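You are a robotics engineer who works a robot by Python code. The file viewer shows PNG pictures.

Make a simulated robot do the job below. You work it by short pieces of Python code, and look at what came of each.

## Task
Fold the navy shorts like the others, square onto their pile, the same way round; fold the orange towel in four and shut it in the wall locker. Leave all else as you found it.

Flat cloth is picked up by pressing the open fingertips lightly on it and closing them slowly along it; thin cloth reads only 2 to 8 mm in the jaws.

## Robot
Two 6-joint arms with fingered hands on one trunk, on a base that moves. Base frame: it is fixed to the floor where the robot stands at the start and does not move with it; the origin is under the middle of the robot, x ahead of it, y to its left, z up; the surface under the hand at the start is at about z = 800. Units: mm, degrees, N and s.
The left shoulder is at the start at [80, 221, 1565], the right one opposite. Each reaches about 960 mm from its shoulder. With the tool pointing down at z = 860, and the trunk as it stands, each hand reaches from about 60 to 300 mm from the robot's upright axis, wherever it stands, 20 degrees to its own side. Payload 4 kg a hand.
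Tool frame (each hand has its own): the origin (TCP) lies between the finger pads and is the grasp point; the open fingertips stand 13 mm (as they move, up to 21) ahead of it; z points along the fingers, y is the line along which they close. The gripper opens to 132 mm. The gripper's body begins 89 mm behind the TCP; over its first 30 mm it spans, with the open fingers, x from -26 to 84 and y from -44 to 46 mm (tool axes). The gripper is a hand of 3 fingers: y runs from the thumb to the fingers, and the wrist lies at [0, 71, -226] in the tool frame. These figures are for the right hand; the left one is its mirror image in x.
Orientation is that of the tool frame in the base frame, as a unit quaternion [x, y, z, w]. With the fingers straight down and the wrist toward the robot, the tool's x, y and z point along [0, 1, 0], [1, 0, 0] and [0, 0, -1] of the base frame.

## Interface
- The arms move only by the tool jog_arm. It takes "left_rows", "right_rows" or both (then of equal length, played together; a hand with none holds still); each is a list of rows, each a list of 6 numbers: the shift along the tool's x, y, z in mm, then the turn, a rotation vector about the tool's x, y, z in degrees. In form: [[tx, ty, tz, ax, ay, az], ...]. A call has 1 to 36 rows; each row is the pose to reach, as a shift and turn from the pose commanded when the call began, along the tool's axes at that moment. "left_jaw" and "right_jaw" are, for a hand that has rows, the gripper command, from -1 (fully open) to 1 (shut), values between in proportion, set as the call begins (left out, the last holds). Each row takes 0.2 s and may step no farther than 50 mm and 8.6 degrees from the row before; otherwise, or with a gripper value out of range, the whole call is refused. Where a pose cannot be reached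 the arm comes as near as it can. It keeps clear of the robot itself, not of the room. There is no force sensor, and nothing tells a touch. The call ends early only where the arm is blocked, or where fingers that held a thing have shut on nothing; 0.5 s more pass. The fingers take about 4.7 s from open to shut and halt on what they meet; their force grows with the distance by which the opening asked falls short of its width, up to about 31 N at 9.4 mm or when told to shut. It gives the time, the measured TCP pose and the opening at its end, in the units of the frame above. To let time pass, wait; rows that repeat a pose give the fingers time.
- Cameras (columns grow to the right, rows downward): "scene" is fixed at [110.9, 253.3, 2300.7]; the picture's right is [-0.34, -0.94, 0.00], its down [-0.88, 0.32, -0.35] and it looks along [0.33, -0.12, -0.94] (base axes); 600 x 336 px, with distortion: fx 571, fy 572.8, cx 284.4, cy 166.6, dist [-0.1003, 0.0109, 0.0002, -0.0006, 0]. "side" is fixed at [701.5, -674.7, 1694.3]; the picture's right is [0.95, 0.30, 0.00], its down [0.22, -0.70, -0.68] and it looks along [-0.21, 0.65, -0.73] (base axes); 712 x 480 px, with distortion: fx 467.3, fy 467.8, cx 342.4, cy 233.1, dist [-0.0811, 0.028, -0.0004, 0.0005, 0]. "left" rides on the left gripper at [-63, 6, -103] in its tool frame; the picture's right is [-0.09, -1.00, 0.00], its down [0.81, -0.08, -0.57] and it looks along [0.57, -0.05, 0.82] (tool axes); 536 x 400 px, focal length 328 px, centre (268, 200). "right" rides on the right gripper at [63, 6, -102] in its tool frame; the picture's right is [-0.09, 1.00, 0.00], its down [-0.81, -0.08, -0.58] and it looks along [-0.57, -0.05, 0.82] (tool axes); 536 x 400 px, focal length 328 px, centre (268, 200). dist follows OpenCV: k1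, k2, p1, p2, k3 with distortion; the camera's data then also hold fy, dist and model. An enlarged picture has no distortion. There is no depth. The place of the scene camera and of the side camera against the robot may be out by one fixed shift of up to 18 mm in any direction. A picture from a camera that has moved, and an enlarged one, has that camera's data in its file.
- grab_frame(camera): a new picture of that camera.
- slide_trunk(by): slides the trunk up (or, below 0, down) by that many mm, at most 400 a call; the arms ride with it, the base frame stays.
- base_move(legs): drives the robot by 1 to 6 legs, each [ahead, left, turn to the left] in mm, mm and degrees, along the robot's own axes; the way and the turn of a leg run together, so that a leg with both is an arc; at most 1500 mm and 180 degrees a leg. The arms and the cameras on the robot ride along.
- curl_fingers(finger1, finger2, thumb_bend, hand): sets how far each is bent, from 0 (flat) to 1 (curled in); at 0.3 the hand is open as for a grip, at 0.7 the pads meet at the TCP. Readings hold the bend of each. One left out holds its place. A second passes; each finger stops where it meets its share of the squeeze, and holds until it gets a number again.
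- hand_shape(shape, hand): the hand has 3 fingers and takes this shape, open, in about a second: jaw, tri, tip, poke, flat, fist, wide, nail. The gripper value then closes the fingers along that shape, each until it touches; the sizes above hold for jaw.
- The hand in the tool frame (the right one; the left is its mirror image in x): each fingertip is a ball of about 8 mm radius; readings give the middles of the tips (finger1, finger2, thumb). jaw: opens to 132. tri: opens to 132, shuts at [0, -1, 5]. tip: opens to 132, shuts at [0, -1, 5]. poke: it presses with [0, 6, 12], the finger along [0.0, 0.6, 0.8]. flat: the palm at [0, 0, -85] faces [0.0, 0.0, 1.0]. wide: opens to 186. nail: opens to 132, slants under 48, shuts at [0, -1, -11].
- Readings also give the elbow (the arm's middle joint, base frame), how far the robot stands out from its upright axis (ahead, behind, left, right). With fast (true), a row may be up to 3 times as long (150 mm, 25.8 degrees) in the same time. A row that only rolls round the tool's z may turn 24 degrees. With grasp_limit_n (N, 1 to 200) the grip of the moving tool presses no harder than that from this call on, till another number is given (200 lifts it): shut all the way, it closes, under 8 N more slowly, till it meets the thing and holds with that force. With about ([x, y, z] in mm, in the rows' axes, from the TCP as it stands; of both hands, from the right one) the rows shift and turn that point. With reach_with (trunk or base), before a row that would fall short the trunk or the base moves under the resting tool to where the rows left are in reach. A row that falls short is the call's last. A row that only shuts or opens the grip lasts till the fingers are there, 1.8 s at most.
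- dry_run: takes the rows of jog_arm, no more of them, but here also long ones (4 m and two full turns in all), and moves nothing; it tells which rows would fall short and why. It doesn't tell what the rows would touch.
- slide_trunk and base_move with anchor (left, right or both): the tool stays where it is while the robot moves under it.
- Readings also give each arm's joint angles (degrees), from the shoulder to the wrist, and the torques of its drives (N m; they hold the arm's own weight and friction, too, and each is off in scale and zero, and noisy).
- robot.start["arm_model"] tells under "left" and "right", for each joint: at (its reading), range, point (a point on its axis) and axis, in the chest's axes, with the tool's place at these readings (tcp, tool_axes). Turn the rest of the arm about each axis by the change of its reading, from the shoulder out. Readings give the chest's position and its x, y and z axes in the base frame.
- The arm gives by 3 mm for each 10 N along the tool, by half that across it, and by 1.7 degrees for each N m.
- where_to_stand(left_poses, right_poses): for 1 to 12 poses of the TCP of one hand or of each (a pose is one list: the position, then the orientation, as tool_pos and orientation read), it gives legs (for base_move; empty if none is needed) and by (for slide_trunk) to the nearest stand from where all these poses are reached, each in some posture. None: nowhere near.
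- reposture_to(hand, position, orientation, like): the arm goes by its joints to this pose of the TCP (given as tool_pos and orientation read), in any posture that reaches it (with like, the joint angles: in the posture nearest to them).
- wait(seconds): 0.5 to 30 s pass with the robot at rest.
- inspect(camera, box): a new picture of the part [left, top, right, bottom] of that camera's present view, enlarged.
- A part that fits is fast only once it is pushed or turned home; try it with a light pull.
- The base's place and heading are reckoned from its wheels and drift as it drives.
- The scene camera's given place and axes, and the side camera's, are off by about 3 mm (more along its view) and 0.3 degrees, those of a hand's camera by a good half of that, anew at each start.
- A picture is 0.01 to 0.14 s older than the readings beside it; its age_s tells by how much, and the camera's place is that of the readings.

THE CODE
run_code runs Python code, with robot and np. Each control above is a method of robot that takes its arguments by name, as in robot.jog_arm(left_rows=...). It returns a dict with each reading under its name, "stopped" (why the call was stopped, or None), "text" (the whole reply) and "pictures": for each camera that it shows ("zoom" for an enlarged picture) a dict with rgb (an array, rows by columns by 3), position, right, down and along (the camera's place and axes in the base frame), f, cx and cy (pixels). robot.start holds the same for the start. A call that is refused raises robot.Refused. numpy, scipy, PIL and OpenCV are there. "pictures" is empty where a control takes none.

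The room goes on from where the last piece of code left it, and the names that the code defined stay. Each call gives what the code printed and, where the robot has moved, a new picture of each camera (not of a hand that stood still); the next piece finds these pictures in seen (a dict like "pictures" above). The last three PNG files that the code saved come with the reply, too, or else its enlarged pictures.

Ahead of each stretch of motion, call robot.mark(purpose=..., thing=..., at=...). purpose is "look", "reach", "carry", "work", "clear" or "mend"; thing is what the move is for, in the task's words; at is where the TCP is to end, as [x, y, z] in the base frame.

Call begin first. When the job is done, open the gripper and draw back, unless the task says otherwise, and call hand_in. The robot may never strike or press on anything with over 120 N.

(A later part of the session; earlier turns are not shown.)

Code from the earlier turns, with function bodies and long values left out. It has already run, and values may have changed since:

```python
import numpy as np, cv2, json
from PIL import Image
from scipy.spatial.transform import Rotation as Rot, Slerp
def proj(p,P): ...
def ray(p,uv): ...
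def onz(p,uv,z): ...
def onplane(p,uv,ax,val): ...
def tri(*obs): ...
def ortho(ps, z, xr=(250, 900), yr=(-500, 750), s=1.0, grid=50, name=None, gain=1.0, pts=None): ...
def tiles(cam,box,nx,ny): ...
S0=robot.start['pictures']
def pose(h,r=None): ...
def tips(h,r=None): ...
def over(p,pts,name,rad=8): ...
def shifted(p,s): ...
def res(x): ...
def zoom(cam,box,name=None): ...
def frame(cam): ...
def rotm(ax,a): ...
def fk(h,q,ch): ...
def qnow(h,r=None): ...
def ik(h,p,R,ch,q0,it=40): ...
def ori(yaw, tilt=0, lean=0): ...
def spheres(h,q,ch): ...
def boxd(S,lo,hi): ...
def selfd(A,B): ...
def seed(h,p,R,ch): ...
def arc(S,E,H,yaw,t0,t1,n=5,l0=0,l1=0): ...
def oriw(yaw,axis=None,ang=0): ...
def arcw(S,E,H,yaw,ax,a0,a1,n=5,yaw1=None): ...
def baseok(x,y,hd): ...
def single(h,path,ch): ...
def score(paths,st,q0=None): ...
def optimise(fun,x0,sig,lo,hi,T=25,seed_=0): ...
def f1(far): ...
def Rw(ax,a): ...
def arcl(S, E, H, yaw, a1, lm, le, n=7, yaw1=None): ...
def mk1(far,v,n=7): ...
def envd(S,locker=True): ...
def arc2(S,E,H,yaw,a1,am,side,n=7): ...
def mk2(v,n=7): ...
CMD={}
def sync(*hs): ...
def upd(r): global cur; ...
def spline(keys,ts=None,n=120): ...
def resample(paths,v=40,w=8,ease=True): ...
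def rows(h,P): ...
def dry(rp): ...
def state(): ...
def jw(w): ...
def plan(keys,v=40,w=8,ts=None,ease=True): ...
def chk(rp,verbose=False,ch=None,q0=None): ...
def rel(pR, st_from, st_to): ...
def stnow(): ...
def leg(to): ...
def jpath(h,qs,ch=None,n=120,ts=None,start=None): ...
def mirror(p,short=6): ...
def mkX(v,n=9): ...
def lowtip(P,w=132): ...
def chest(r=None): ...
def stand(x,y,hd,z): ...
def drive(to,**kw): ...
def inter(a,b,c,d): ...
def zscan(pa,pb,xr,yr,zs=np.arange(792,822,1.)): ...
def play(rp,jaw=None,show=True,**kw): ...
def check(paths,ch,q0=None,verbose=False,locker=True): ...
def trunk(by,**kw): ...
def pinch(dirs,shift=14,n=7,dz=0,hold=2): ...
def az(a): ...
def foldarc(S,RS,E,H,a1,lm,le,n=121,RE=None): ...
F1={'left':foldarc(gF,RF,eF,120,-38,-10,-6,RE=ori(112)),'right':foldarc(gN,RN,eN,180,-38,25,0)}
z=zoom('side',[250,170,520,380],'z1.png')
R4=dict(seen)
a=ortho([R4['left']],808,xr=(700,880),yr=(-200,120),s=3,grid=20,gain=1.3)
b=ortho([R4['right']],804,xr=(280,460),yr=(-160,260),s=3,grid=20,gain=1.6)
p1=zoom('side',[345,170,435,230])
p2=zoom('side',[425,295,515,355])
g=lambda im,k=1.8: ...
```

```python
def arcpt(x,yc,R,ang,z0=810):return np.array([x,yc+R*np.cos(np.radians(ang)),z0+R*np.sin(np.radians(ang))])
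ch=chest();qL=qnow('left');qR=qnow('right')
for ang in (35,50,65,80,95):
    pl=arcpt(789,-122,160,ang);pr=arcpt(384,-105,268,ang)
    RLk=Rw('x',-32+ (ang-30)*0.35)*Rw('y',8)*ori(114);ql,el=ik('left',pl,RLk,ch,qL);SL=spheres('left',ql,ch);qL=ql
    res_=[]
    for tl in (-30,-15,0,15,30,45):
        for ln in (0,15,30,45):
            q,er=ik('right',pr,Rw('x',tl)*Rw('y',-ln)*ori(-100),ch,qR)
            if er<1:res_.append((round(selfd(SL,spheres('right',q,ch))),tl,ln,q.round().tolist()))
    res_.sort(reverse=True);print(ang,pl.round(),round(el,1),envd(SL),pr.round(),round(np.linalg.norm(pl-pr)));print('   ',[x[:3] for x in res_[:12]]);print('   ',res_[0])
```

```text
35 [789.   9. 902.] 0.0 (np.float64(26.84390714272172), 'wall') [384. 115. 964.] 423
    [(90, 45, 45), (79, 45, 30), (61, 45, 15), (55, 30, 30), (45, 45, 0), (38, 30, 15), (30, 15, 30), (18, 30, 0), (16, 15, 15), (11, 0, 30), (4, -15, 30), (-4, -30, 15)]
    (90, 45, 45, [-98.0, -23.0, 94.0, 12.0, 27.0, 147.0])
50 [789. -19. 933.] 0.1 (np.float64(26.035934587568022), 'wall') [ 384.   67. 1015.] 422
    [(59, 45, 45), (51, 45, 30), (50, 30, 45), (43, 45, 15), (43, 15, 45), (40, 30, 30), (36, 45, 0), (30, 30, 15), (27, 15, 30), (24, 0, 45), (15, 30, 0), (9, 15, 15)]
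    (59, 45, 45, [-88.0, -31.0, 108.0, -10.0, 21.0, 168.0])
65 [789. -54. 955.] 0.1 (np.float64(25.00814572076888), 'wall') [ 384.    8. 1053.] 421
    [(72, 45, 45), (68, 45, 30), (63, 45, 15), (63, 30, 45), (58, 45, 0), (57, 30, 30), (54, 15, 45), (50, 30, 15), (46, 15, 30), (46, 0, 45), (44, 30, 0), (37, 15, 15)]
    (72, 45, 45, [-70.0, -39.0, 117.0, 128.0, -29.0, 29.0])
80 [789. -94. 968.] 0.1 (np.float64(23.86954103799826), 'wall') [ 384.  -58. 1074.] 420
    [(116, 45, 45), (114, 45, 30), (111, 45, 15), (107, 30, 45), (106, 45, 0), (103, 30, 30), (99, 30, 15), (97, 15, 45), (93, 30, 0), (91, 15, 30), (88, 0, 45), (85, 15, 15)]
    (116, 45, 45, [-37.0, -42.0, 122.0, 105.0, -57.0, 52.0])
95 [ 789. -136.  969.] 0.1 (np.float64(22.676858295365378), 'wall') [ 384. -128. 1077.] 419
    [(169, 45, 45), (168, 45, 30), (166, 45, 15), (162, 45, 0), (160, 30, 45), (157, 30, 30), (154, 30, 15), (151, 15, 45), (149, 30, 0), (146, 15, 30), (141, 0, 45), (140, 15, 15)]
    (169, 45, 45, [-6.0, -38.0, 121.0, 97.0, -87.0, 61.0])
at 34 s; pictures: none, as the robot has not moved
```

```python
robot.mark(purpose='mend',thing='navy shorts',at=[381,-125,1005])
def oL(t,l,y=114):return Rw('x',t)*Rw('y',-l)*ori(y)
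def oR(t,l):return Rw('x',t)*Rw('y',-l)*ori(-100)
rp=plan({'left':[((791,-20,922),oL(-26,-8)),((789,-70,950),oL(-22,-9)),((788,-120,948),oL(-18,-9)),((788,-135,925),oL(-18,-9))],
         'right':[((385,65,985),oR(-8,27)),((383,-20,1035),oR(-5,30)),((381,-105,1040),oR(-12,27)),((380,-128,1005),oR(-15,25))]},v=38,w=7.5,ts=[0,0.3,0.6,0.85,1])
r=chk(rp);dry(rp)
if r: 
    r=play(rp);z=zoom('side',[230,190,520,400],'z1.png');ortho([z],808,xr=(280,900),yr=(-260,260),s=1.4,name='o1.png',gain=1.6)
```

```text
rows 12 {'err': 0.2, 'jm': 7, 'elbow': 71, 'sd': -6, 'ed': (21, 'wall')}
every row is in reach
left fingertips at the last pose, as now bent (base frame): [[793.0, -124.0, 911.0], [772.0, -132.0, 917.0], [789.0, -143.0, 919.0]]
right fingertips at the last pose, as now bent (base frame): [[391.0, -133.0, 1006.0], [370.0, -130.0, 995.0], [382.0, -119.0, 999.0]]
left [ 787.3 -134.6  921.2] err [-0.7  0.4 -3.8] 0.4 w 0.4 q [ 23.   6.  83.  52. -67. 124.] tipz [903.2 909.9 911.2] tq [ 0.39 12.64  6.95  0.91  0.58 -0.02]
right [ 378.8 -128.4 1003.4] err [-1.2 -0.4 -1.6] 0.3 w 0.0 q [-62. -32. 132.  16. -66. 107.] tipz [997.9 986.5 989.9] tq [ 0.86  0.29  7.21 -0.02  0.48 -0.34]
at 37 s; pictures: scene, right, left, side, z1.png, o1.png
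```

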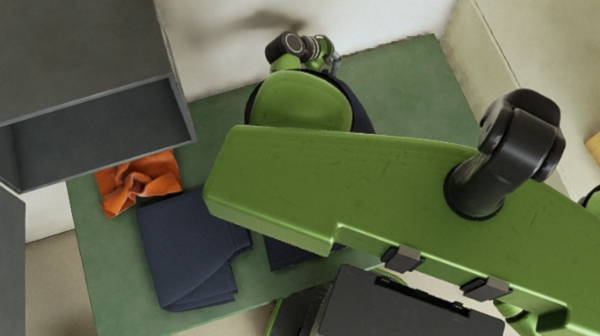

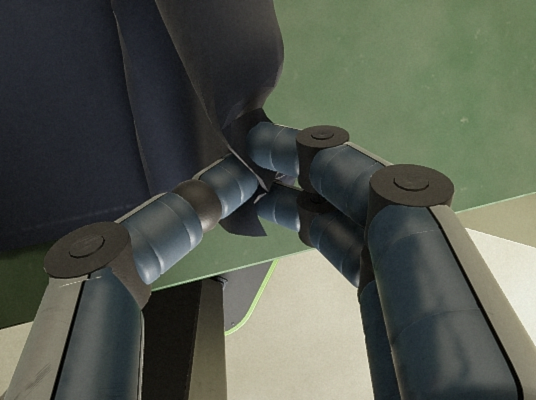

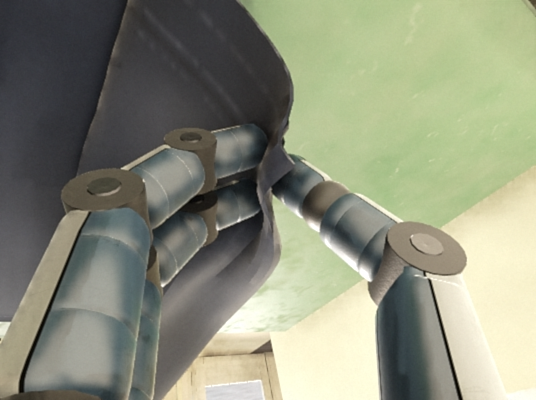

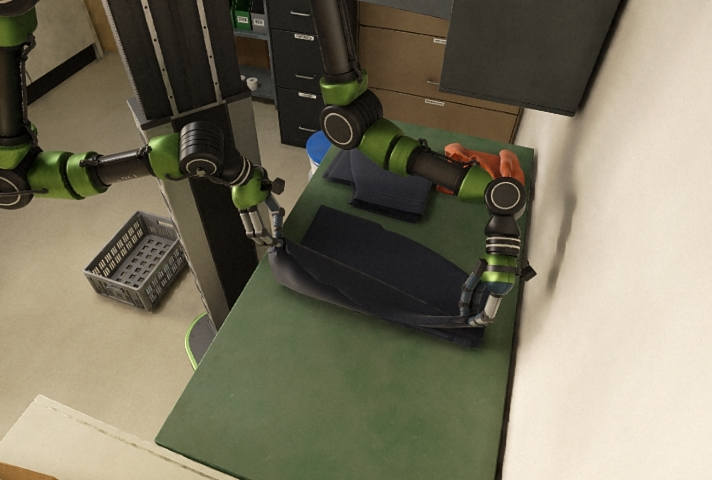

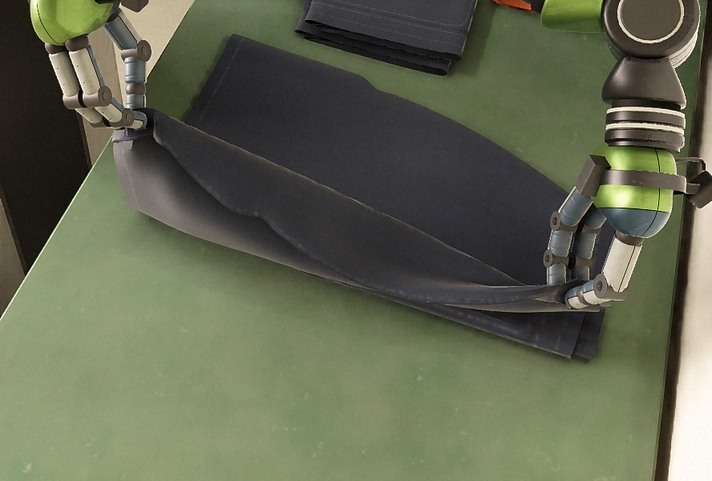

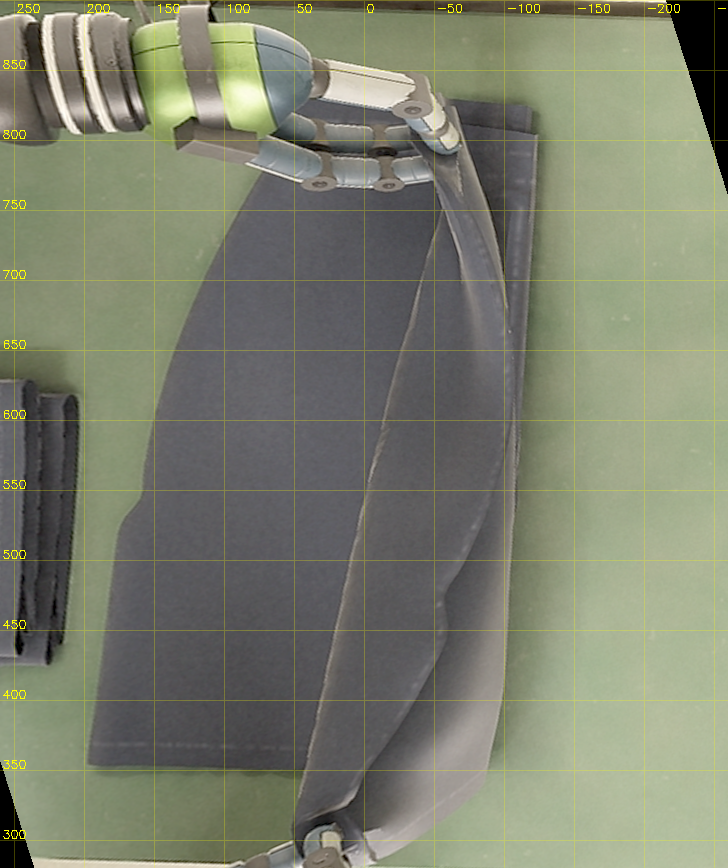

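```python
robot.mark(purpose='work',thing='navy shorts',at=[389,146,834])
rp=plan({'left':[((790,-82,895),oL(-24,-8)),((792,-32,865),oL(-31,-7,113)),((793,0,846),oL(-36,-6,112)),((794,14,838),oL(-38,-6,112))],
         'right':[((383,-52,965),oR(-20,20)),((386,40,900),oR(-29,12)),((388,105,858),oR(-36,4)),((389,135,842),oR(-38,0))]},v=32,w=7,ts=[0,0.27,0.6,0.87,1])
r=chk(rp);dry(rp)
if r: 
    r=play(rp);z=zoom('side',[250,170,520,380],'z1.png');ortho([z],812,xr=(280,900),yr=(-220,300),s=1.6,name='o1.png',gain=1.6)
```

```text
rows 11 {'err': 0.2, 'jm': 9, 'elbow': 47, 'sd': 14, 'ed': (23, 'wall')}
every row is in reach
left fingertips at the last pose, as now bent (base frame): [[800.0, 21.0, 821.0], [778.0, 15.0, 828.0], [795.0, 6.0, 835.0]]
right fingertips at the last pose, as now bent (base frame): [[399.0, 129.0, 841.0], [376.0, 133.0, 837.0], [390.0, 141.0, 832.0]]
left [792.7  14.9 834. ] err [-1.3  0.9 -4. ] 0.4 w 0.4 q [ 52.  14.  47.  77. -84.  79.] tipz [813.2 821.1 827.1] tq [-1.000e-02  1.334e+01  5.820e+00  1.090e+00 -1.600e-01  5.000e-02]
right [387.8 134.7 840.3] err [-1.2 -0.3 -1.7] 0.4 w 0.0 q [-98.  25.  46.  -5. -67. 157.] tipz [832.4 827.9 823. ] tq [ 0.55 16.44  5.58  0.07 -0.18 -0.23]
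at 41 s; pictures: scene, right, left, side, z1.png, o1.png
```

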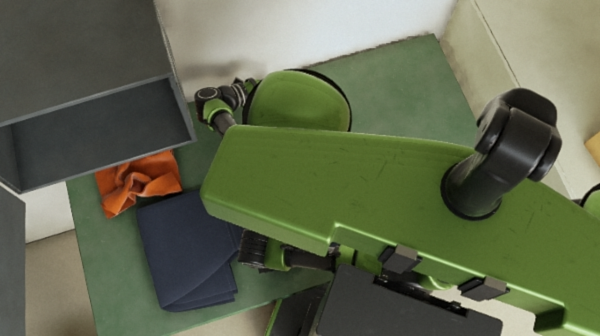

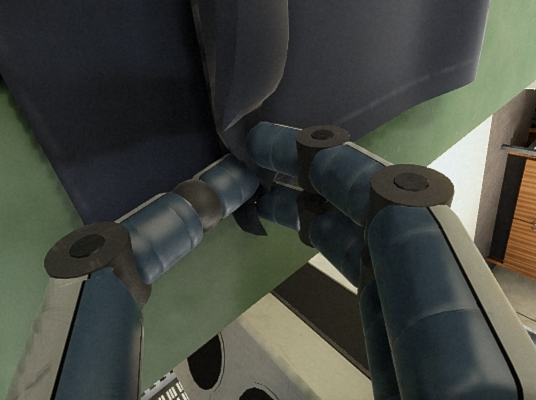

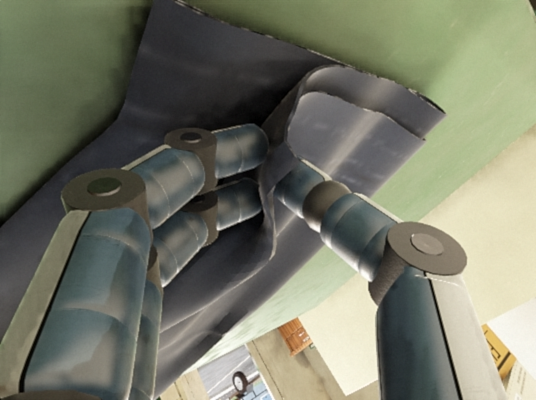

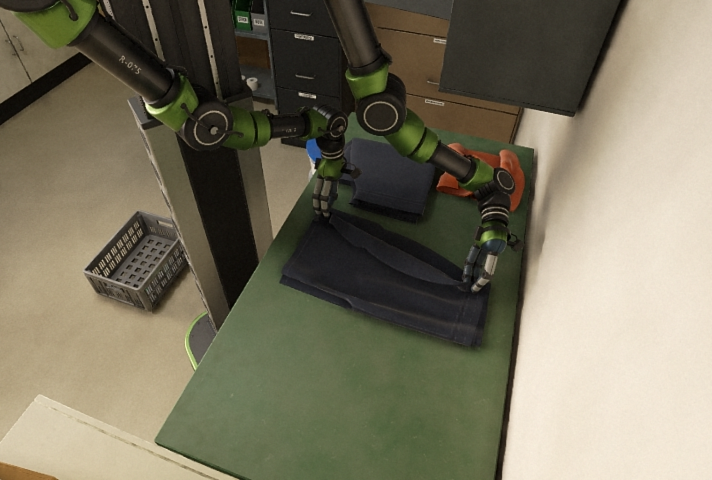

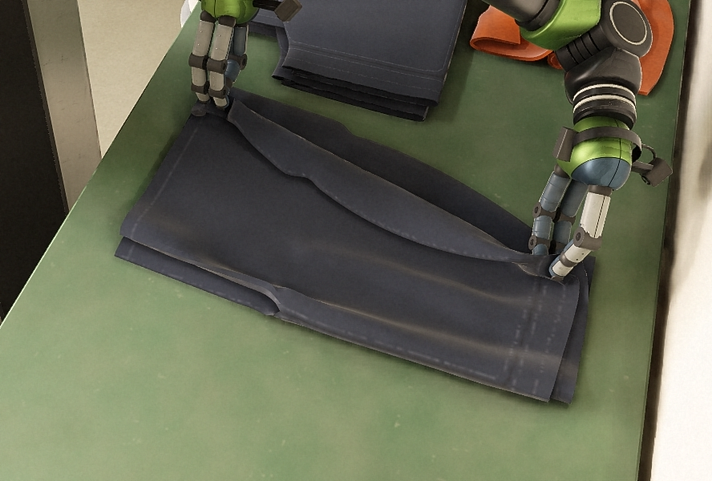

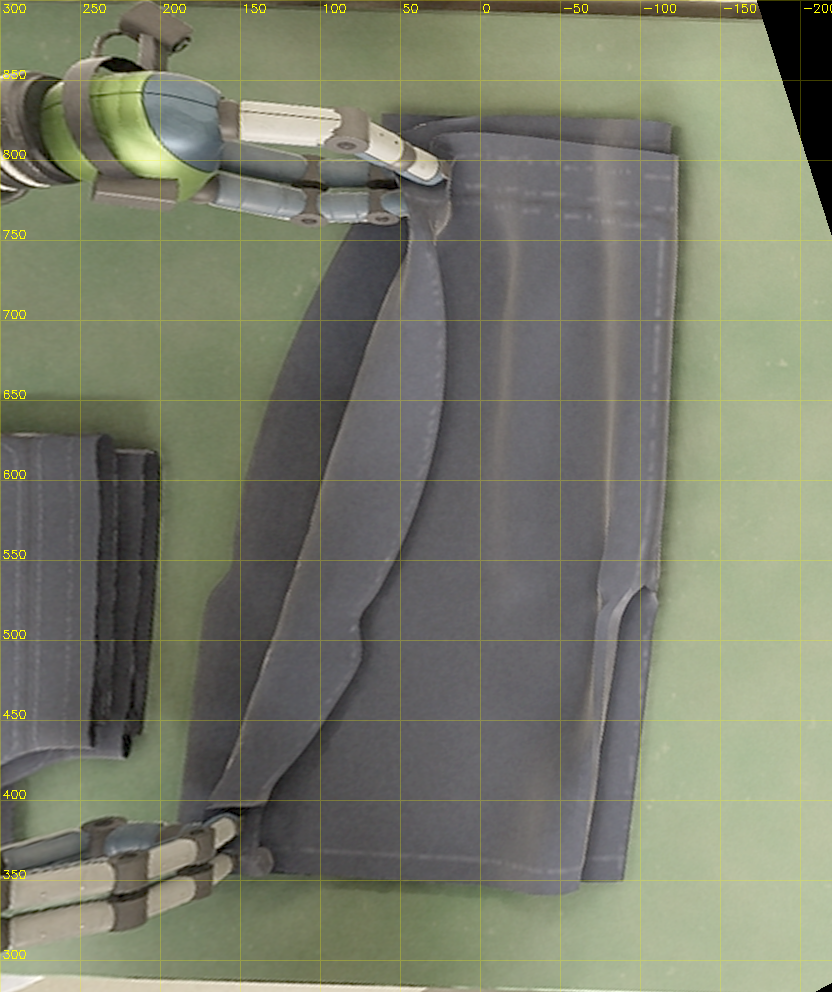

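```python
r=play(plan({'left':[((794,20,837),oL(-38,-6,112))],'right':[((389,143,834),oR(-38,0))]},v=8,ease=False),show=False)
robot.mark(purpose='clear',thing='navy shorts',at=[389,150,858])
rp={h:[(CMD[h][0]+np.array([0,4,21])*min(1,(i+1)/10),CMD[h][1]) for i in range(11)] for h in CMD}
r=play(rp,jaw={'left':jw(60),'right':jw(60)})
z=zoom('side',[250,170,520,380],'z1.png');ortho([z],812,xr=(280,900),yr=(-220,300),s=1.6,name='o1.png',gain=1.6);
```

```text
left [792.7  24.3 853.3] err [-1.3  0.3 -4.7] 0.4 w 60.5 q [ 54.  11.  54.  76. -87.  83.] tipz [816.8 824.6 863.4] tq [ 0.36 12.04  5.74  0.88 -0.24  0.07]
right [387.7 147.1 852.8] err [-1.3  0.1 -2.2] 0.5 w 60.7 q [-99.  26.  47.  -5. -68. 158.] tipz [865.2 863.1 817.9] tq [ 0.91 17.88  5.41 -0.16 -0.14 -0.29]
at 45 s; pictures: scene, right, left, side, z1.png, o1.png
```

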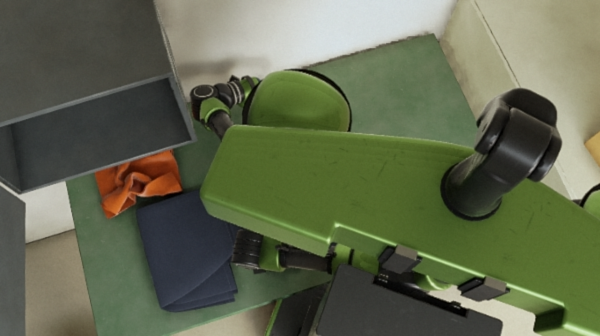

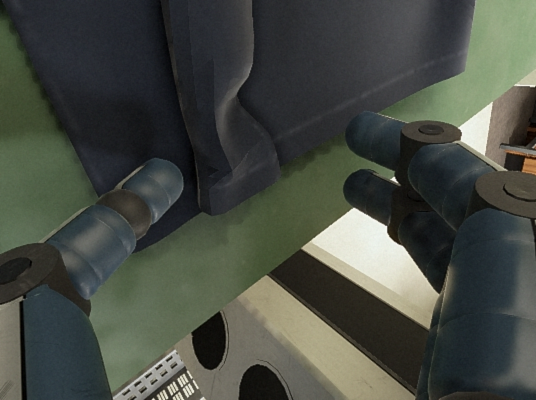

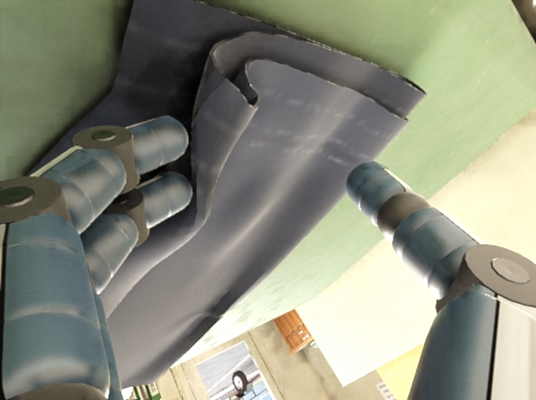

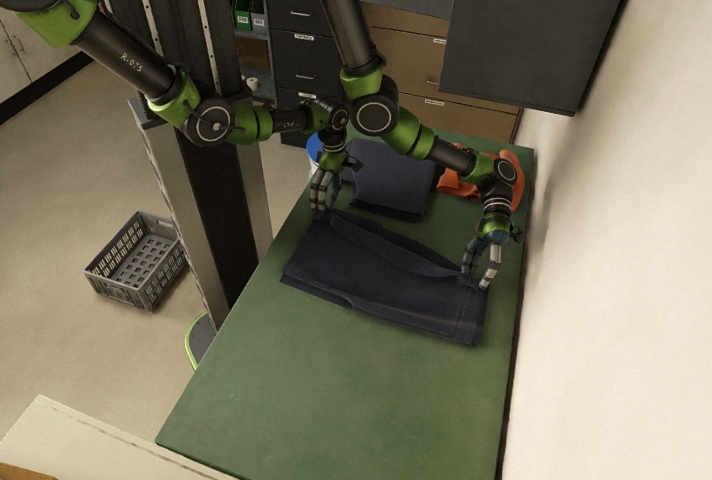

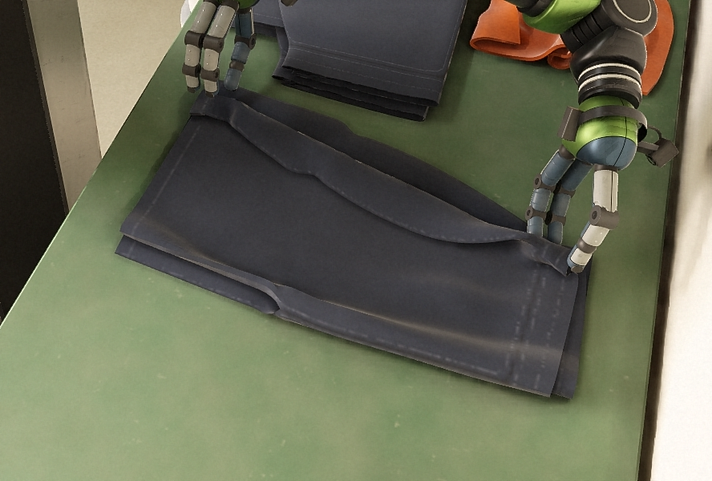

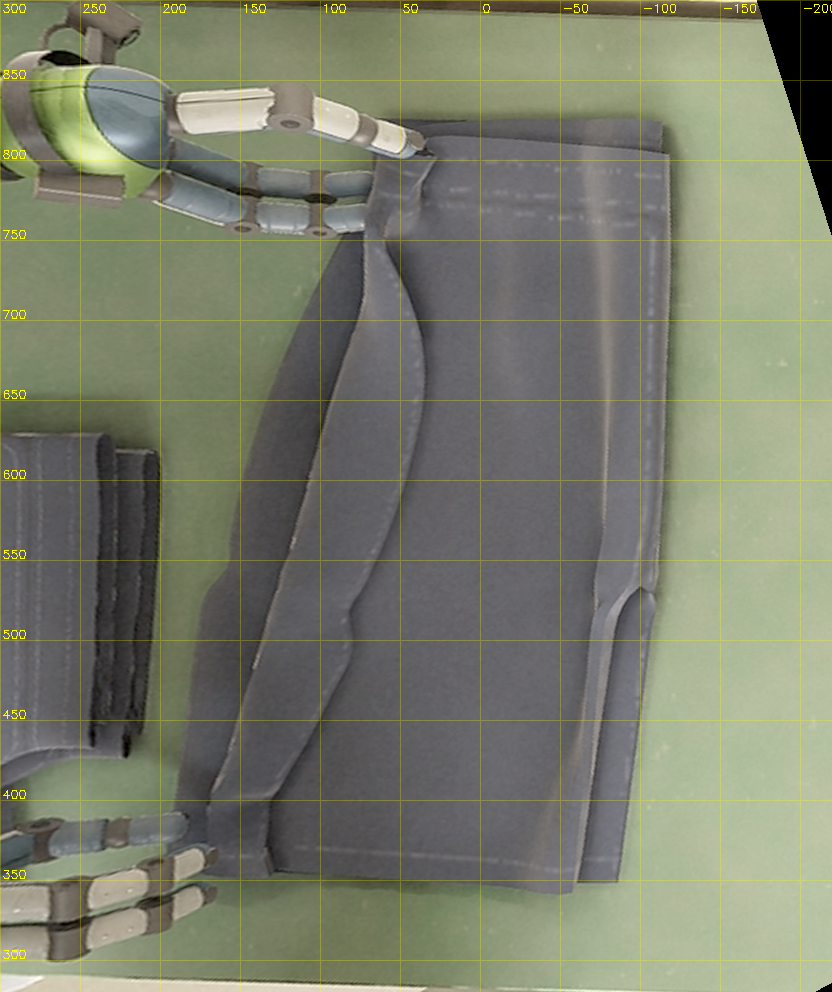

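```python
R5=dict(seen)
ODO=np.array([1.5,-4,0])
def show(p,name,k=1.7):Image.fromarray((255*(p['rgb']/255.)**(1/k)).astype(np.uint8)).save(name)
a=zoom('side',[400,245,500,315]);b=zoom('side',[295,195,395,265]);c=zoom('side',[360,225,460,295])
Image.fromarray(np.vstack([np.hstack([g(a['rgb']),g(b['rgb'])]),np.hstack([g(c['rgb']),np.pad(g(R5['right']['rgb']),((0,c['rgb'].shape[0]-400),(0,712-536),(0,0)))])])).save('z1.png')
print(a['rgb'].shape)
for zz_ in (820,830,840):print(zz_,'waist corner',onz(R5['left'],(255,104),zz_).round(),onz(shifted(z,ODO),(567,272),zz_).round(),'hem corner',onz(R5['right'],(277,183),zz_).round(),onz(shifted(z,ODO),(192,112),zz_).round(),'bend',onz(R5['right'],(238,95),zz_).round(),onz(shifted(z,ODO),(229,122),zz_).round())
```

```text
(481, 712, 3)
820 waist corner [802.  14. 820.] [804.  22. 820.] hem corner [362. 125. 820.] [360. 122. 820.] bend [411. 131. 820.] [406. 120. 820.]
830 waist corner [808.  24. 830.] [803.  14. 830.] hem corner [369. 131. 830.] [364. 113. 830.] bend [414. 136. 830.] [410. 111. 830.]
840 waist corner [815.  34. 840.] [801.   6. 840.] hem corner [376. 136. 840.] [367. 104. 840.] bend [417. 142. 840.] [413. 102. 840.]
at 45 s; pictures: z1.png
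```

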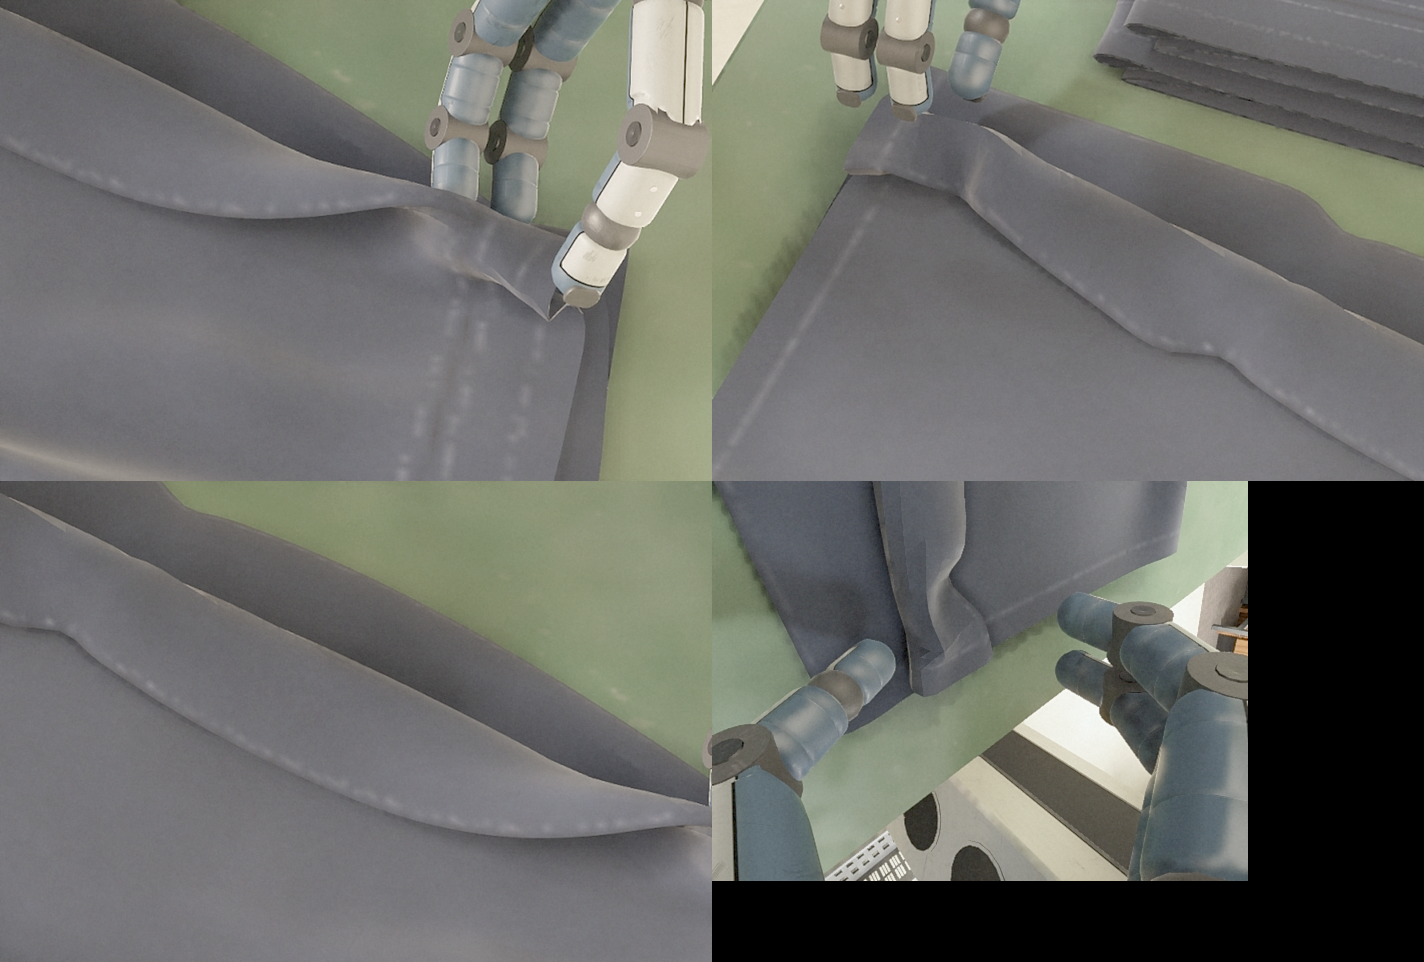

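```python
def tipto(pt,R,off):return (np.array(pt,float)-R.apply(off),R)
offL=np.array([0,-38.5,4.]);offR=np.array([0,38.5,5.])
best=[]
for yl in (80,95,110):
  for tl in (20,30):
    for yr in (-105,-90):
      RLs=ori(yl,tl);RRs=ori(yr,-30)
      P={'left':[tipto(p,RLs,offL) for p in [(692,2,820),(708,60,819),(730,140,830)]],'right':[tipto(p,RRs,offR) for p in [(478,50,819),(493,112,819),(514,190,830)]]}
      r=check(P,chest(),{h:qnow(h) for h in P})
      print(yl,tl,yr,{k:v for k,v in r.items() if k!='Q'} if r else None, [r['Q'][-1][h].round().tolist() for h in P] if r else '')
```

```text
80 20 -105 {'err': 0.2, 'jm': 25, 'elbow': 48, 'sd': 12, 'ed': (62, 'locker')} [[47.0, -5.0, 90.0, 19.0, -90.0, 73.0], [-76.0, 18.0, 48.0, 88.0, -37.0, 77.0]]
80 20 -90 {'err': 0.2, 'jm': 22, 'elbow': 37, 'sd': 13, 'ed': (62, 'locker')} [[47.0, -5.0, 90.0, 19.0, -90.0, 73.0], [-73.0, 25.0, 37.0, 85.0, -53.0, 69.0]]
80 30 -105 {'err': 0.2, 'jm': 29, 'elbow': 48, 'sd': 2, 'ed': (96, 'wall')} [[39.0, -7.0, 91.0, 10.0, -86.0, 81.0], [-76.0, 18.0, 48.0, 88.0, -37.0, 77.0]]
80 30 -90 {'err': 0.2, 'jm': 22, 'elbow': 37, 'sd': 5, 'ed': (96, 'wall')} [[39.0, -7.0, 91.0, 10.0, -86.0, 81.0], [-73.0, 25.0, 37.0, 85.0, -53.0, 69.0]]
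95 20 -105 {'err': 0.2, 'jm': 30, 'elbow': 48, 'sd': 11, 'ed': (62, 'locker')} [[47.0, -6.0, 91.0, 20.0, -85.0, 87.0], [-76.0, 18.0, 48.0, 88.0, -37.0, 77.0]]
95 20 -90 {'err': 0.2, 'jm': 22, 'elbow': 37, 'sd': 13, 'ed': (62, 'locker')} [[47.0, -6.0, 91.0, 20.0, -85.0, 87.0], [-73.0, 25.0, 37.0, 85.0, -53.0, 69.0]]
95 30 -105 {'err': 0.2, 'jm': 31, 'elbow': 48, 'sd': 2, 'ed': (92, 'wall')} [[39.0, -6.0, 91.0, 10.0, -84.0, 95.0], [-76.0, 18.0, 48.0, 88.0, -37.0, 77.0]]
95 30 -90 {'err': 0.2, 'jm': 22, 'elbow': 37, 'sd': 4, 'ed': (92, 'wall')} [[39.0, -6.0, 91.0, 10.0, -84.0, 95.0], [-73.0, 25.0, 37.0, 85.0, -53.0, 69.0]]
110 20 -105 {'err': 0.2, 'jm': 31, 'elbow': 48, 'sd': 9, 'ed': (63, 'locker')} [[47.0, -7.0, 92.0, 19.0, -80.0, 101.0], [-76.0, 18.0, 48.0, 88.0, -37.0, 77.0]]
110 20 -90 {'err': 0.2, 'jm': 22, 'elbow': 37, 'sd': 14, 'ed': (63, 'locker')} [[47.0, -7.0, 92.0, 19.0, -80.0, 101.0], [-73.0, 25.0, 37.0, 85.0, -53.0, 69.0]]
110 30 -105 {'err': 0.2, 'jm': 31, 'elbow': 48, 'sd': 4, 'ed': (92, 'wall')} [[40.0, -5.0, 90.0, 9.0, -81.0, 110.0], [-76.0, 18.0, 48.0, 88.0, -37.0, 77.0]]
110 30 -90 {'err': 0.2, 'jm': 22, 'elbow': 37, 'sd': 4, 'ed': (92, 'wall')} [[40.0, -5.0, 90.0, 9.0, -81.0, 110.0], [-73.0, 25.0, 37.0, 85.0, -53.0, 69.0]]
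at 45 s; pictures: none, as the robot has not moved
```

```python
RLs=ori(90,22);RRs=ori(-105,-28)
def mid(Ra,Rb,t):return Ra*Rot.from_rotvec(t*(Ra.inv()*Rb).as_rotvec())
sync()
K={'left':[((755,28,880),mid(CMD['left'][1],RLs,0.45)),tipto((692,-6,848),RLs,offL),tipto((690,-3,824),RLs,offL),tipto((694,12,819),RLs,offL),tipto((708,60,819),RLs,offL),tipto((722,110,821),RLs,offL),tipto((729,135,832),RLs,offL)],
   'right':[((425,115,880),mid(CMD['right'][1],RRs,0.45)),tipto((474,42,848),RRs,offR),tipto((475,44,824),RRs,offR),tipto((480,60,819),RRs,offR),tipto((493,112,819),RRs,offR),tipto((506,162,820),RRs,offR),tipto((512,186,831),RRs,offR)]}
D={h:spline([CMD[h]]+[(np.array(p,float),R) for p,R in K[h]],np.arange(8),n=141) for h in K}
a=resample({h:P[:61] for h,P in D.items()},30,8);b=resample({h:P[60:] for h,P in D.items()},14,8)
rp={h:a[h]+b[h] for h in D};r=chk(rp);dry(rp);print([lowtip(P[:len(a['left'])-2],60) for P in rp.values()])
if r:
    robot.mark(purpose='mend',thing='navy shorts',at=K['left'][-1][0].round().tolist())
    r=play(rp);z=zoom('side',[250,170,520,380],'z1.png');ortho([z],812,xr=(280,900),yr=(-220,300),s=1.6,name='o1.png',gain=1.6)
```

```text
rows 24 {'err': 0.3, 'jm': 9, 'elbow': 50, 'sd': -78, 'ed': (29, 'wall')}
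left hand would fall short: row 3 (row 3: the arm would meet the other arm; short by 7.0 mm and 4.0 degrees; no clear posture reaches the last pose from here; it does with the base -71.0 mm ahead and 71.0 to the left; it does with the tool turned by [-11.0, 10.0, 4.0] degrees about the base axes; with reach_with the robot looks for a place from which the rows are in reach)
right hand would fall short: row 3 (row 3: the arm would meet the other arm; short by 9.0 mm and 4.0 degrees; another posture of the arm reaches the last pose; with reach_with the robot looks for a place from which the rows are in reach)
left fingertips at the last pose, as now bent (base frame): [[741.0, 207.0, 860.0], [717.0, 206.0, 860.0], [729.0, 135.0, 832.0]]
right fingertips at the last pose, as now bent (base frame): [[524.0, 183.0, 833.0], [501.0, 189.0, 833.0], [530.0, 252.0, 870.0]]
[822, 823]
STOPPED stopped in row 3 (left hand): the arm was blocked (arm near the other arm); the commanded pose is now the measured one
['left hand out of reach, approached as far as the arm can: row 3 (row 3: the arm would meet the other arm; short by 7.0 mm and 4.0 degrees)', 'right hand out of reach, approached as far as the arm can: row 3 (row 3: the arm would meet the other arm; short by 9.0 mm and 4.0 degrees)', 'stopped in row 3 (left hand): the arm was blocked (arm near the other arm); the commanded pose is now the measured one']
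left [786.8  26.7 860.9] err [0. 0. 0.] 0.0 w 60.3 q [ 52.   8.  63.  71. -87.  88.] tipz [827.1 834.2 868.1] tq [-0.6  12.29  5.97  1.08 -0.17  0.02]
right [395.5 143.2 861.4] err [0. 0. 0.] 0.0 w 60.7 q [-97.  20.  58.  -2. -69. 155.] tipz [870.4 868.3 829.6] tq [ 0.51 15.92  5.53 -0.23 -0.06 -0.22]
at 46 s; pictures: scene, right, left, side, z1.png, o1.png
```

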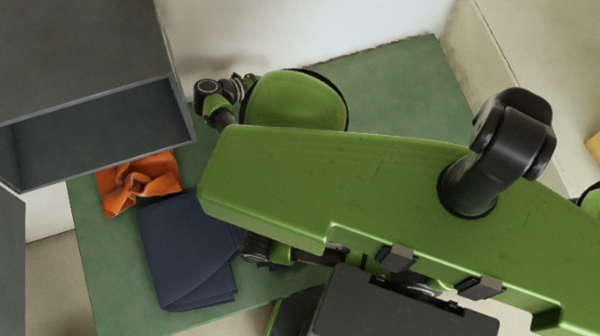

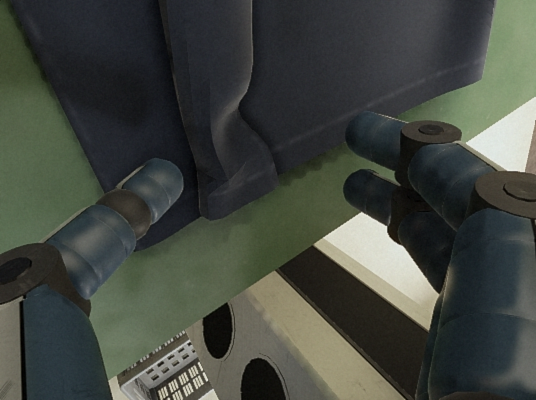

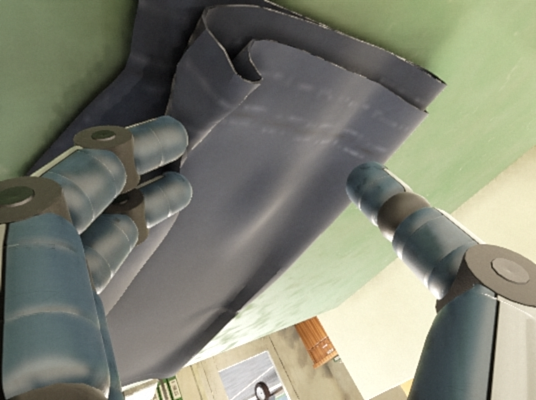

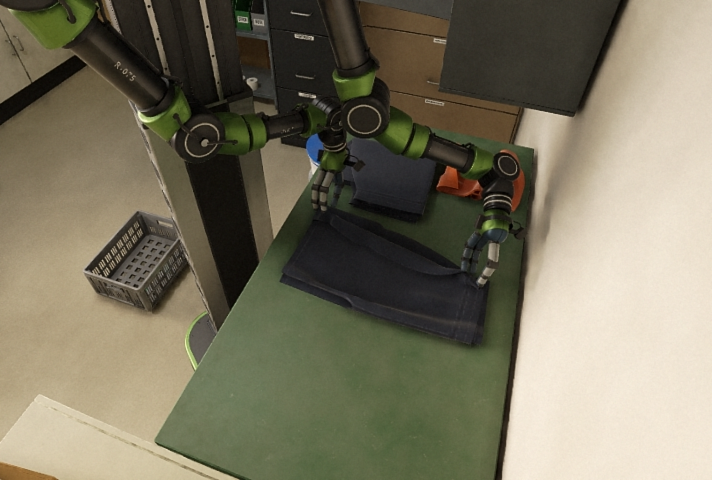

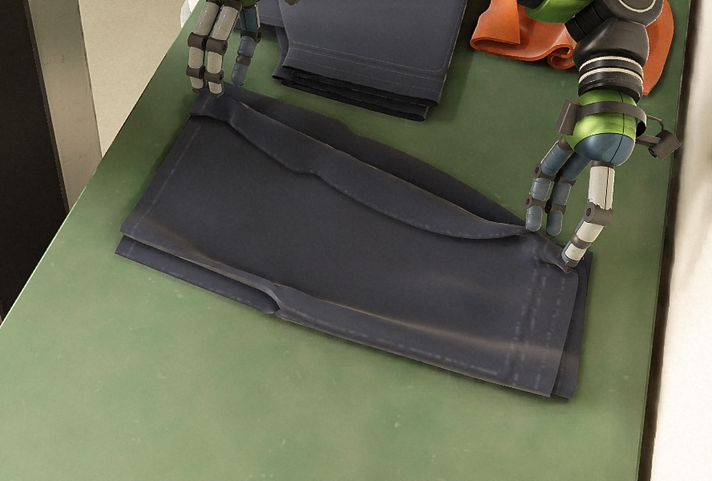

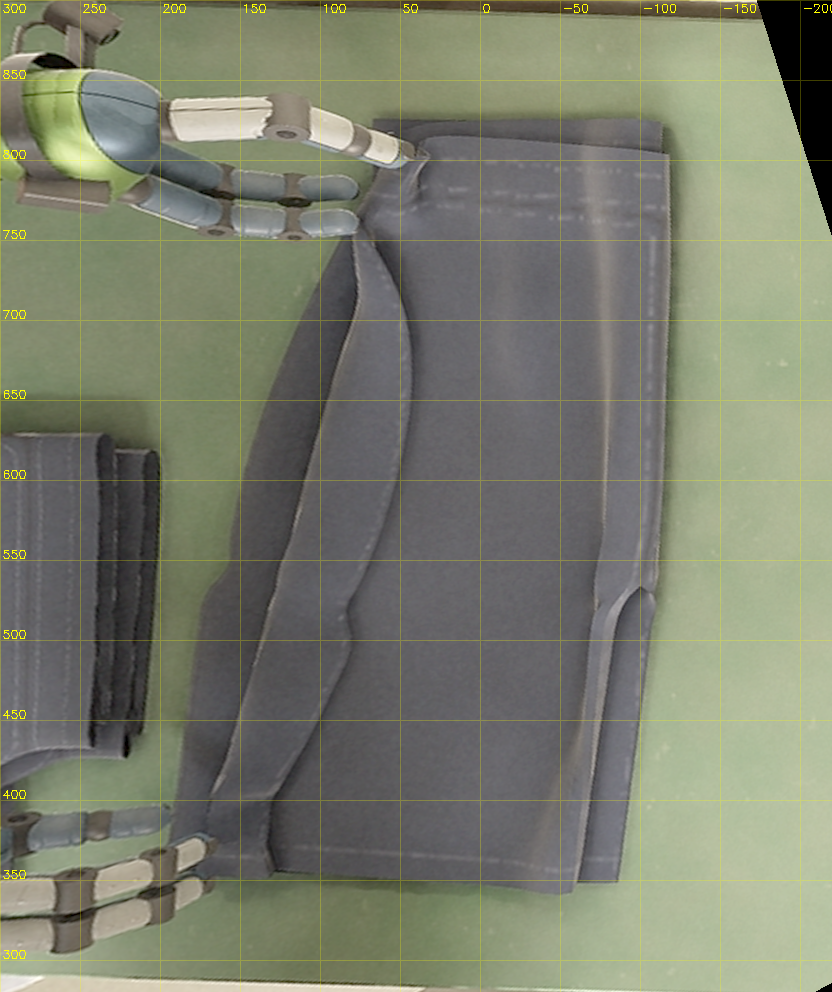

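```python
def dry(rp):
    r=robot.dry_run(**{h+'_rows':rows(h,P[:36]) for h,P in rp.items()});t=r['text'];ok='every row is in reach' in t
    print('dry ok' if ok else t[:900]);return ok
sync()
L0,R0_=CMD['left'],CMD['right']
RLs=ori(90,15)
K={'left':[((792,22,866),L0[1]),((785,18,878),mid(L0[1],RLs,0.25)),((745,22,885),mid(L0[1],RLs,0.65)),tipto((697,0,850),RLs,offL),tipto((695,2,824),RLs,offL),tipto((699,17,819),RLs,offL),tipto((711,62,819),RLs,offL),tipto((724,110,821),RLs,offL),tipto((731,135,832),RLs,offL)],
   'right':[((388,120,868),mid(R0_[1],RRs,0.4)),((410,85,880),mid(R0_[1],RRs,0.8)),tipto((452,42,858),RRs,offR),tipto((463,47,842),RRs,offR),tipto((465,50,824),RRs,offR),tipto((470,66,819),RRs,offR),tipto((483,115,819),RRs,offR),tipto((496,165,820),RRs,offR),tipto((502,188,831),RRs,offR)]}
D={h:spline([CMD[h]]+[(np.array(p,float),R) for p,R in K[h]],np.arange(10),n=181) for h in K}
a=resample({h:P[:101] for h,P in D.items()},30,8);b=resample({h:P[100:] for h,P in D.items()},14,8)
rp={h:a[h]+b[h] for h in D};r=chk(rp,True);ok=dry(rp);print([lowtip(P[:len(a['left'])-2],60) for P in rp.values()])
```

```text
0 l [788.  26. 861.] [ 52.   8.  62.  71. -87.  88.] 0.0 28 wall | 0 r [392. 140. 862.] [-96.  16.  65.   0. -68. 154.] 0.0 120 table | self -7
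1 l [791.  24. 863.] [ 52.   9.  62.  71. -86.  88.] 0.0 26 wall | 1 r [389. 133. 864.] [-94.  10.  75.   5. -65. 152.] 0.1 129 table | self -7
2 l [792.  23. 865.] [ 51.   9.  63.  71. -86.  89.] 0.0 25 wall | 2 r [388. 124. 867.] [-91.   4.  83.  11. -60. 148.] 0.0 136 table | self 2
3 l [792.  21. 867.] [ 51.   8.  65.  70. -86.  90.] 0.2 24 wall | 3 r [389. 115. 870.] [-87.  -1.  88.  18. -55. 142.] 0.0 141 table | self 18
4 l [790.  20. 871.] [ 49.   7.  68.  67. -86.  92.] 0.0 25 wall | 4 r [394. 103. 874.] [-82.  -5.  92.  29. -50. 132.] 0.1 146 table | self 37
5 l [787.  18. 876.] [ 47.   5.  73.  63. -85.  94.] 0.0 27 wall | 5 r [404.  90. 879.] [-76.  -8.  93.  42. -48. 120.] 0.2 148 table | self 51
6 l [781.  18. 880.] [ 44.   3.  79.  56. -85.  96.] 0.0 33 wall | 6 r [419.  81. 880.] [-70.  -9.  91.  57. -48. 106.] 0.1 145 table | self 61
7 l [764.  20. 883.] [ 40.   0.  86.  49. -85.  99.] 0.0 49 wall | 7 r [443.  75. 880.] [-64.  -7.  87.  66. -51.  97.] 0.0 141 table | self 65
8 l [746.  22. 885.] [ 36.  -3.  92.  41. -85. 100.] 0.0 68 wall | 8 r [460.  73. 880.] [-61.  -5.  84.  71. -53.  92.] 0.0 139 table | self 72
9 l [726.  26. 881.] [ 32.  -6.  96.  34. -84. 102.] 0.0 90 wall | 9 r [466.  74. 878.] [-61.  -4.  82.  73. -53.  90.] 0.2 135 table | self 66
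10 l [702.  34. 870.] [ 27.  -9.  98.  26. -82. 103.] 0.0 117 wall | 10 r [470.  76. 869.] [-61.  -3.  79.  74. -52.  89.] 0.2 127 table | self 61
11 l [695.  37. 848.] [ 25. -10.  95.  23. -79. 102.] 0.0 115 table | 11 r [472.  79. 854.] [-62.  -2.  75.  75. -51.  86.] 0.0 112 table | self 64
12 l [695.  38. 838.] [ 26. -10.  93.  24. -77. 101.] 0.2 106 table | 12 r [473.  81. 846.] [-62.  -1.  73.  76. -51.  84.] 0.2 105 table | self 67
13 l [696.  43. 834.] [ 27.  -9.  92.  25. -77. 100.] 0.1 102 table | 13 r [475.  86. 843.] [-63.  -0.  71.  77. -50.  83.] 0.1 101 table | self 67
14 l [700.  56. 833.] [ 29.  -9.  92.  25. -78.  97.] 0.0 101 table | 14 r [479.  99. 841.] [-64.   1.  69.  78. -48.  83.] 0.0 99 table | self 61
15 l [703.  68. 833.] [ 31.  -9.  91.  25. -79.  95.] 0.0 101 table | 15 r [483. 113. 841.] [-66.   3.  68.  78. -46.  83.] 0.0 99 table | self 55
16 l [706.  80. 833.] [ 34.  -9.  91.  25. -80.  93.] 0.0 101 table | 16 r [486. 126. 841.] [-68.   4.  66.  79. -45.  83.] 0.0 99 table | self 49
17 l [710.  93. 833.] [ 36.  -9.  91.  25. -81.  91.] 0.0 101 table | 17 r [490. 140. 841.] [-69.   6.  64.  79. -43.  83.] 0.0 99 table | self 42
18 l [713. 105. 833.] [ 38.  -8.  91.  25. -82.  89.] 0.0 101 table | 18 r [493. 153. 842.] [-71.   8.  62.  80. -42.  83.] 0.0 99 table | self 37
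19 l [716. 118. 833.] [ 41.  -8.  90.  25. -83.  87.] 0.0 99 locker | 19 r [497. 167. 842.] [-72.   9.  59.  81. -40.  83.] 0.0 100 table | self 32
20 l [720. 131. 834.] [ 43.  -7.  90.  25. -84.  85.] 0.0 89 locker | 20 r [500. 180. 842.] [-73.  11.  57.  82. -39.  82.] 0.0 100 table | self 27
21 l [723. 144. 835.] [ 45.  -7.  89.  25. -85.  83.] 0.0 77 locker | 21 r [504. 194. 842.] [-75.  13.  54.  83. -38.  81.] 0.0 100 table | self 24
22 l [727. 157. 837.] [ 47.  -6.  89.  25. -87.  81.] 0.0 66 locker | 22 r [507. 206. 845.] [-76.  15.  52.  83. -37.  81.] 0.0 103 table | self 20
23 l [730. 168. 843.] [ 49.  -6.  90.  24. -88.  80.] 0.0 55 locker | 23 r [509. 216. 850.] [-77.  16.  52.  83. -36.  82.] 0.2 108 table | self 14
24 l [731. 171. 846.] [ 50.  -5.  90.  24. -89.  80.] 0.0 50 locker | 24 r [510. 219. 853.] [-77.  16.  53.  82. -36.  83.] 0.0 111 table | self 11
rows 25 {'err': 0.2, 'jm': 11, 'elbow': 52, 'sd': -7, 'ed': (24, 'wall')}
dry ok
[825, 829]
at 46 s; pictures: scene, side
```

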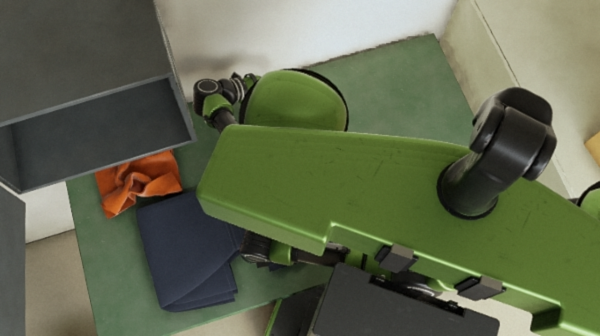

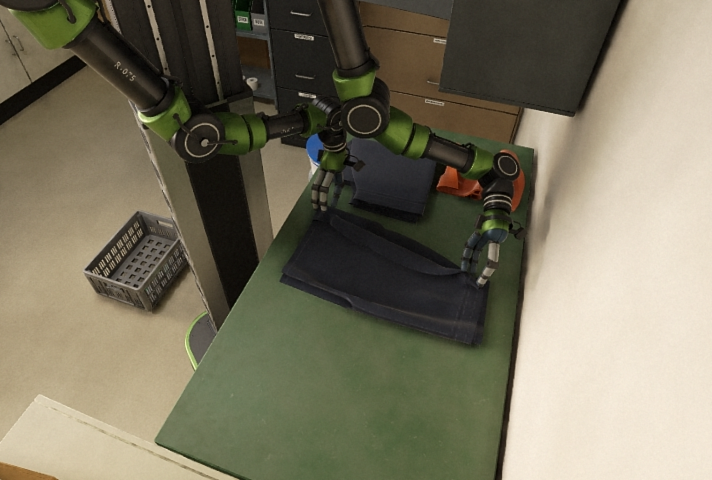

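```python
RLs=ori(90,20)
K['left']=[((792,22,866),L0[1]),((785,18,878),mid(L0[1],RLs,0.25)),((745,22,887),mid(L0[1],RLs,0.65)),tipto((697,0,850),RLs,offL),tipto((695,2,824),RLs,offL),tipto((699,17,819),RLs,offL),tipto((711,62,819),RLs,offL),tipto((724,110,821),RLs,offL),tipto((731,135,832),RLs,offL)]
D={h:spline([CMD[h]]+[(np.array(p,float),R) for p,R in K[h]],np.arange(10),n=181) for h in K}
a=resample({h:P[:101] for h,P in D.items()},30,8);b=resample({h:P[100:] for h,P in D.items()},14,8)
rp={h:a[h]+b[h] for h in D};r=chk(rp)
if r and dry(rp):
    robot.mark(purpose='mend',thing='navy shorts',at=K['left'][-1][0].round().tolist())
    r=play(rp);z=zoom('side',[250,170,520,380],'z1.png');ortho([z],812,xr=(280,900),yr=(-220,300),s=1.6,name='o1.png',gain=1.6)
```

```text
rows 26 {'err': 0.2, 'jm': 11, 'elbow': 52, 'sd': -8, 'ed': (24, 'wall')}
dry ok
left [729.8 168.4 850.3] err [-1.2 -1.4  1.4] 0.4 w 60.3 q [ 46.  -6.  91.  20. -87.  84.] tipz [851.8 851.9 824.6] tq [ 0.63  8.24  6.98  0.17  0.07 -0.04]
right [509.1 217.3 854.1] err [-1.1 -1.3  0.6] 0.4 w 60.7 q [-77.  16.  52.  82. -36.  82.] tipz [823.5 824.1 861.6] tq [ 1.09 15.19  5.76  0.37 -0.17 -0.22]
at 52 s; pictures: scene, right, left, side, z1.png, o1.png
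```

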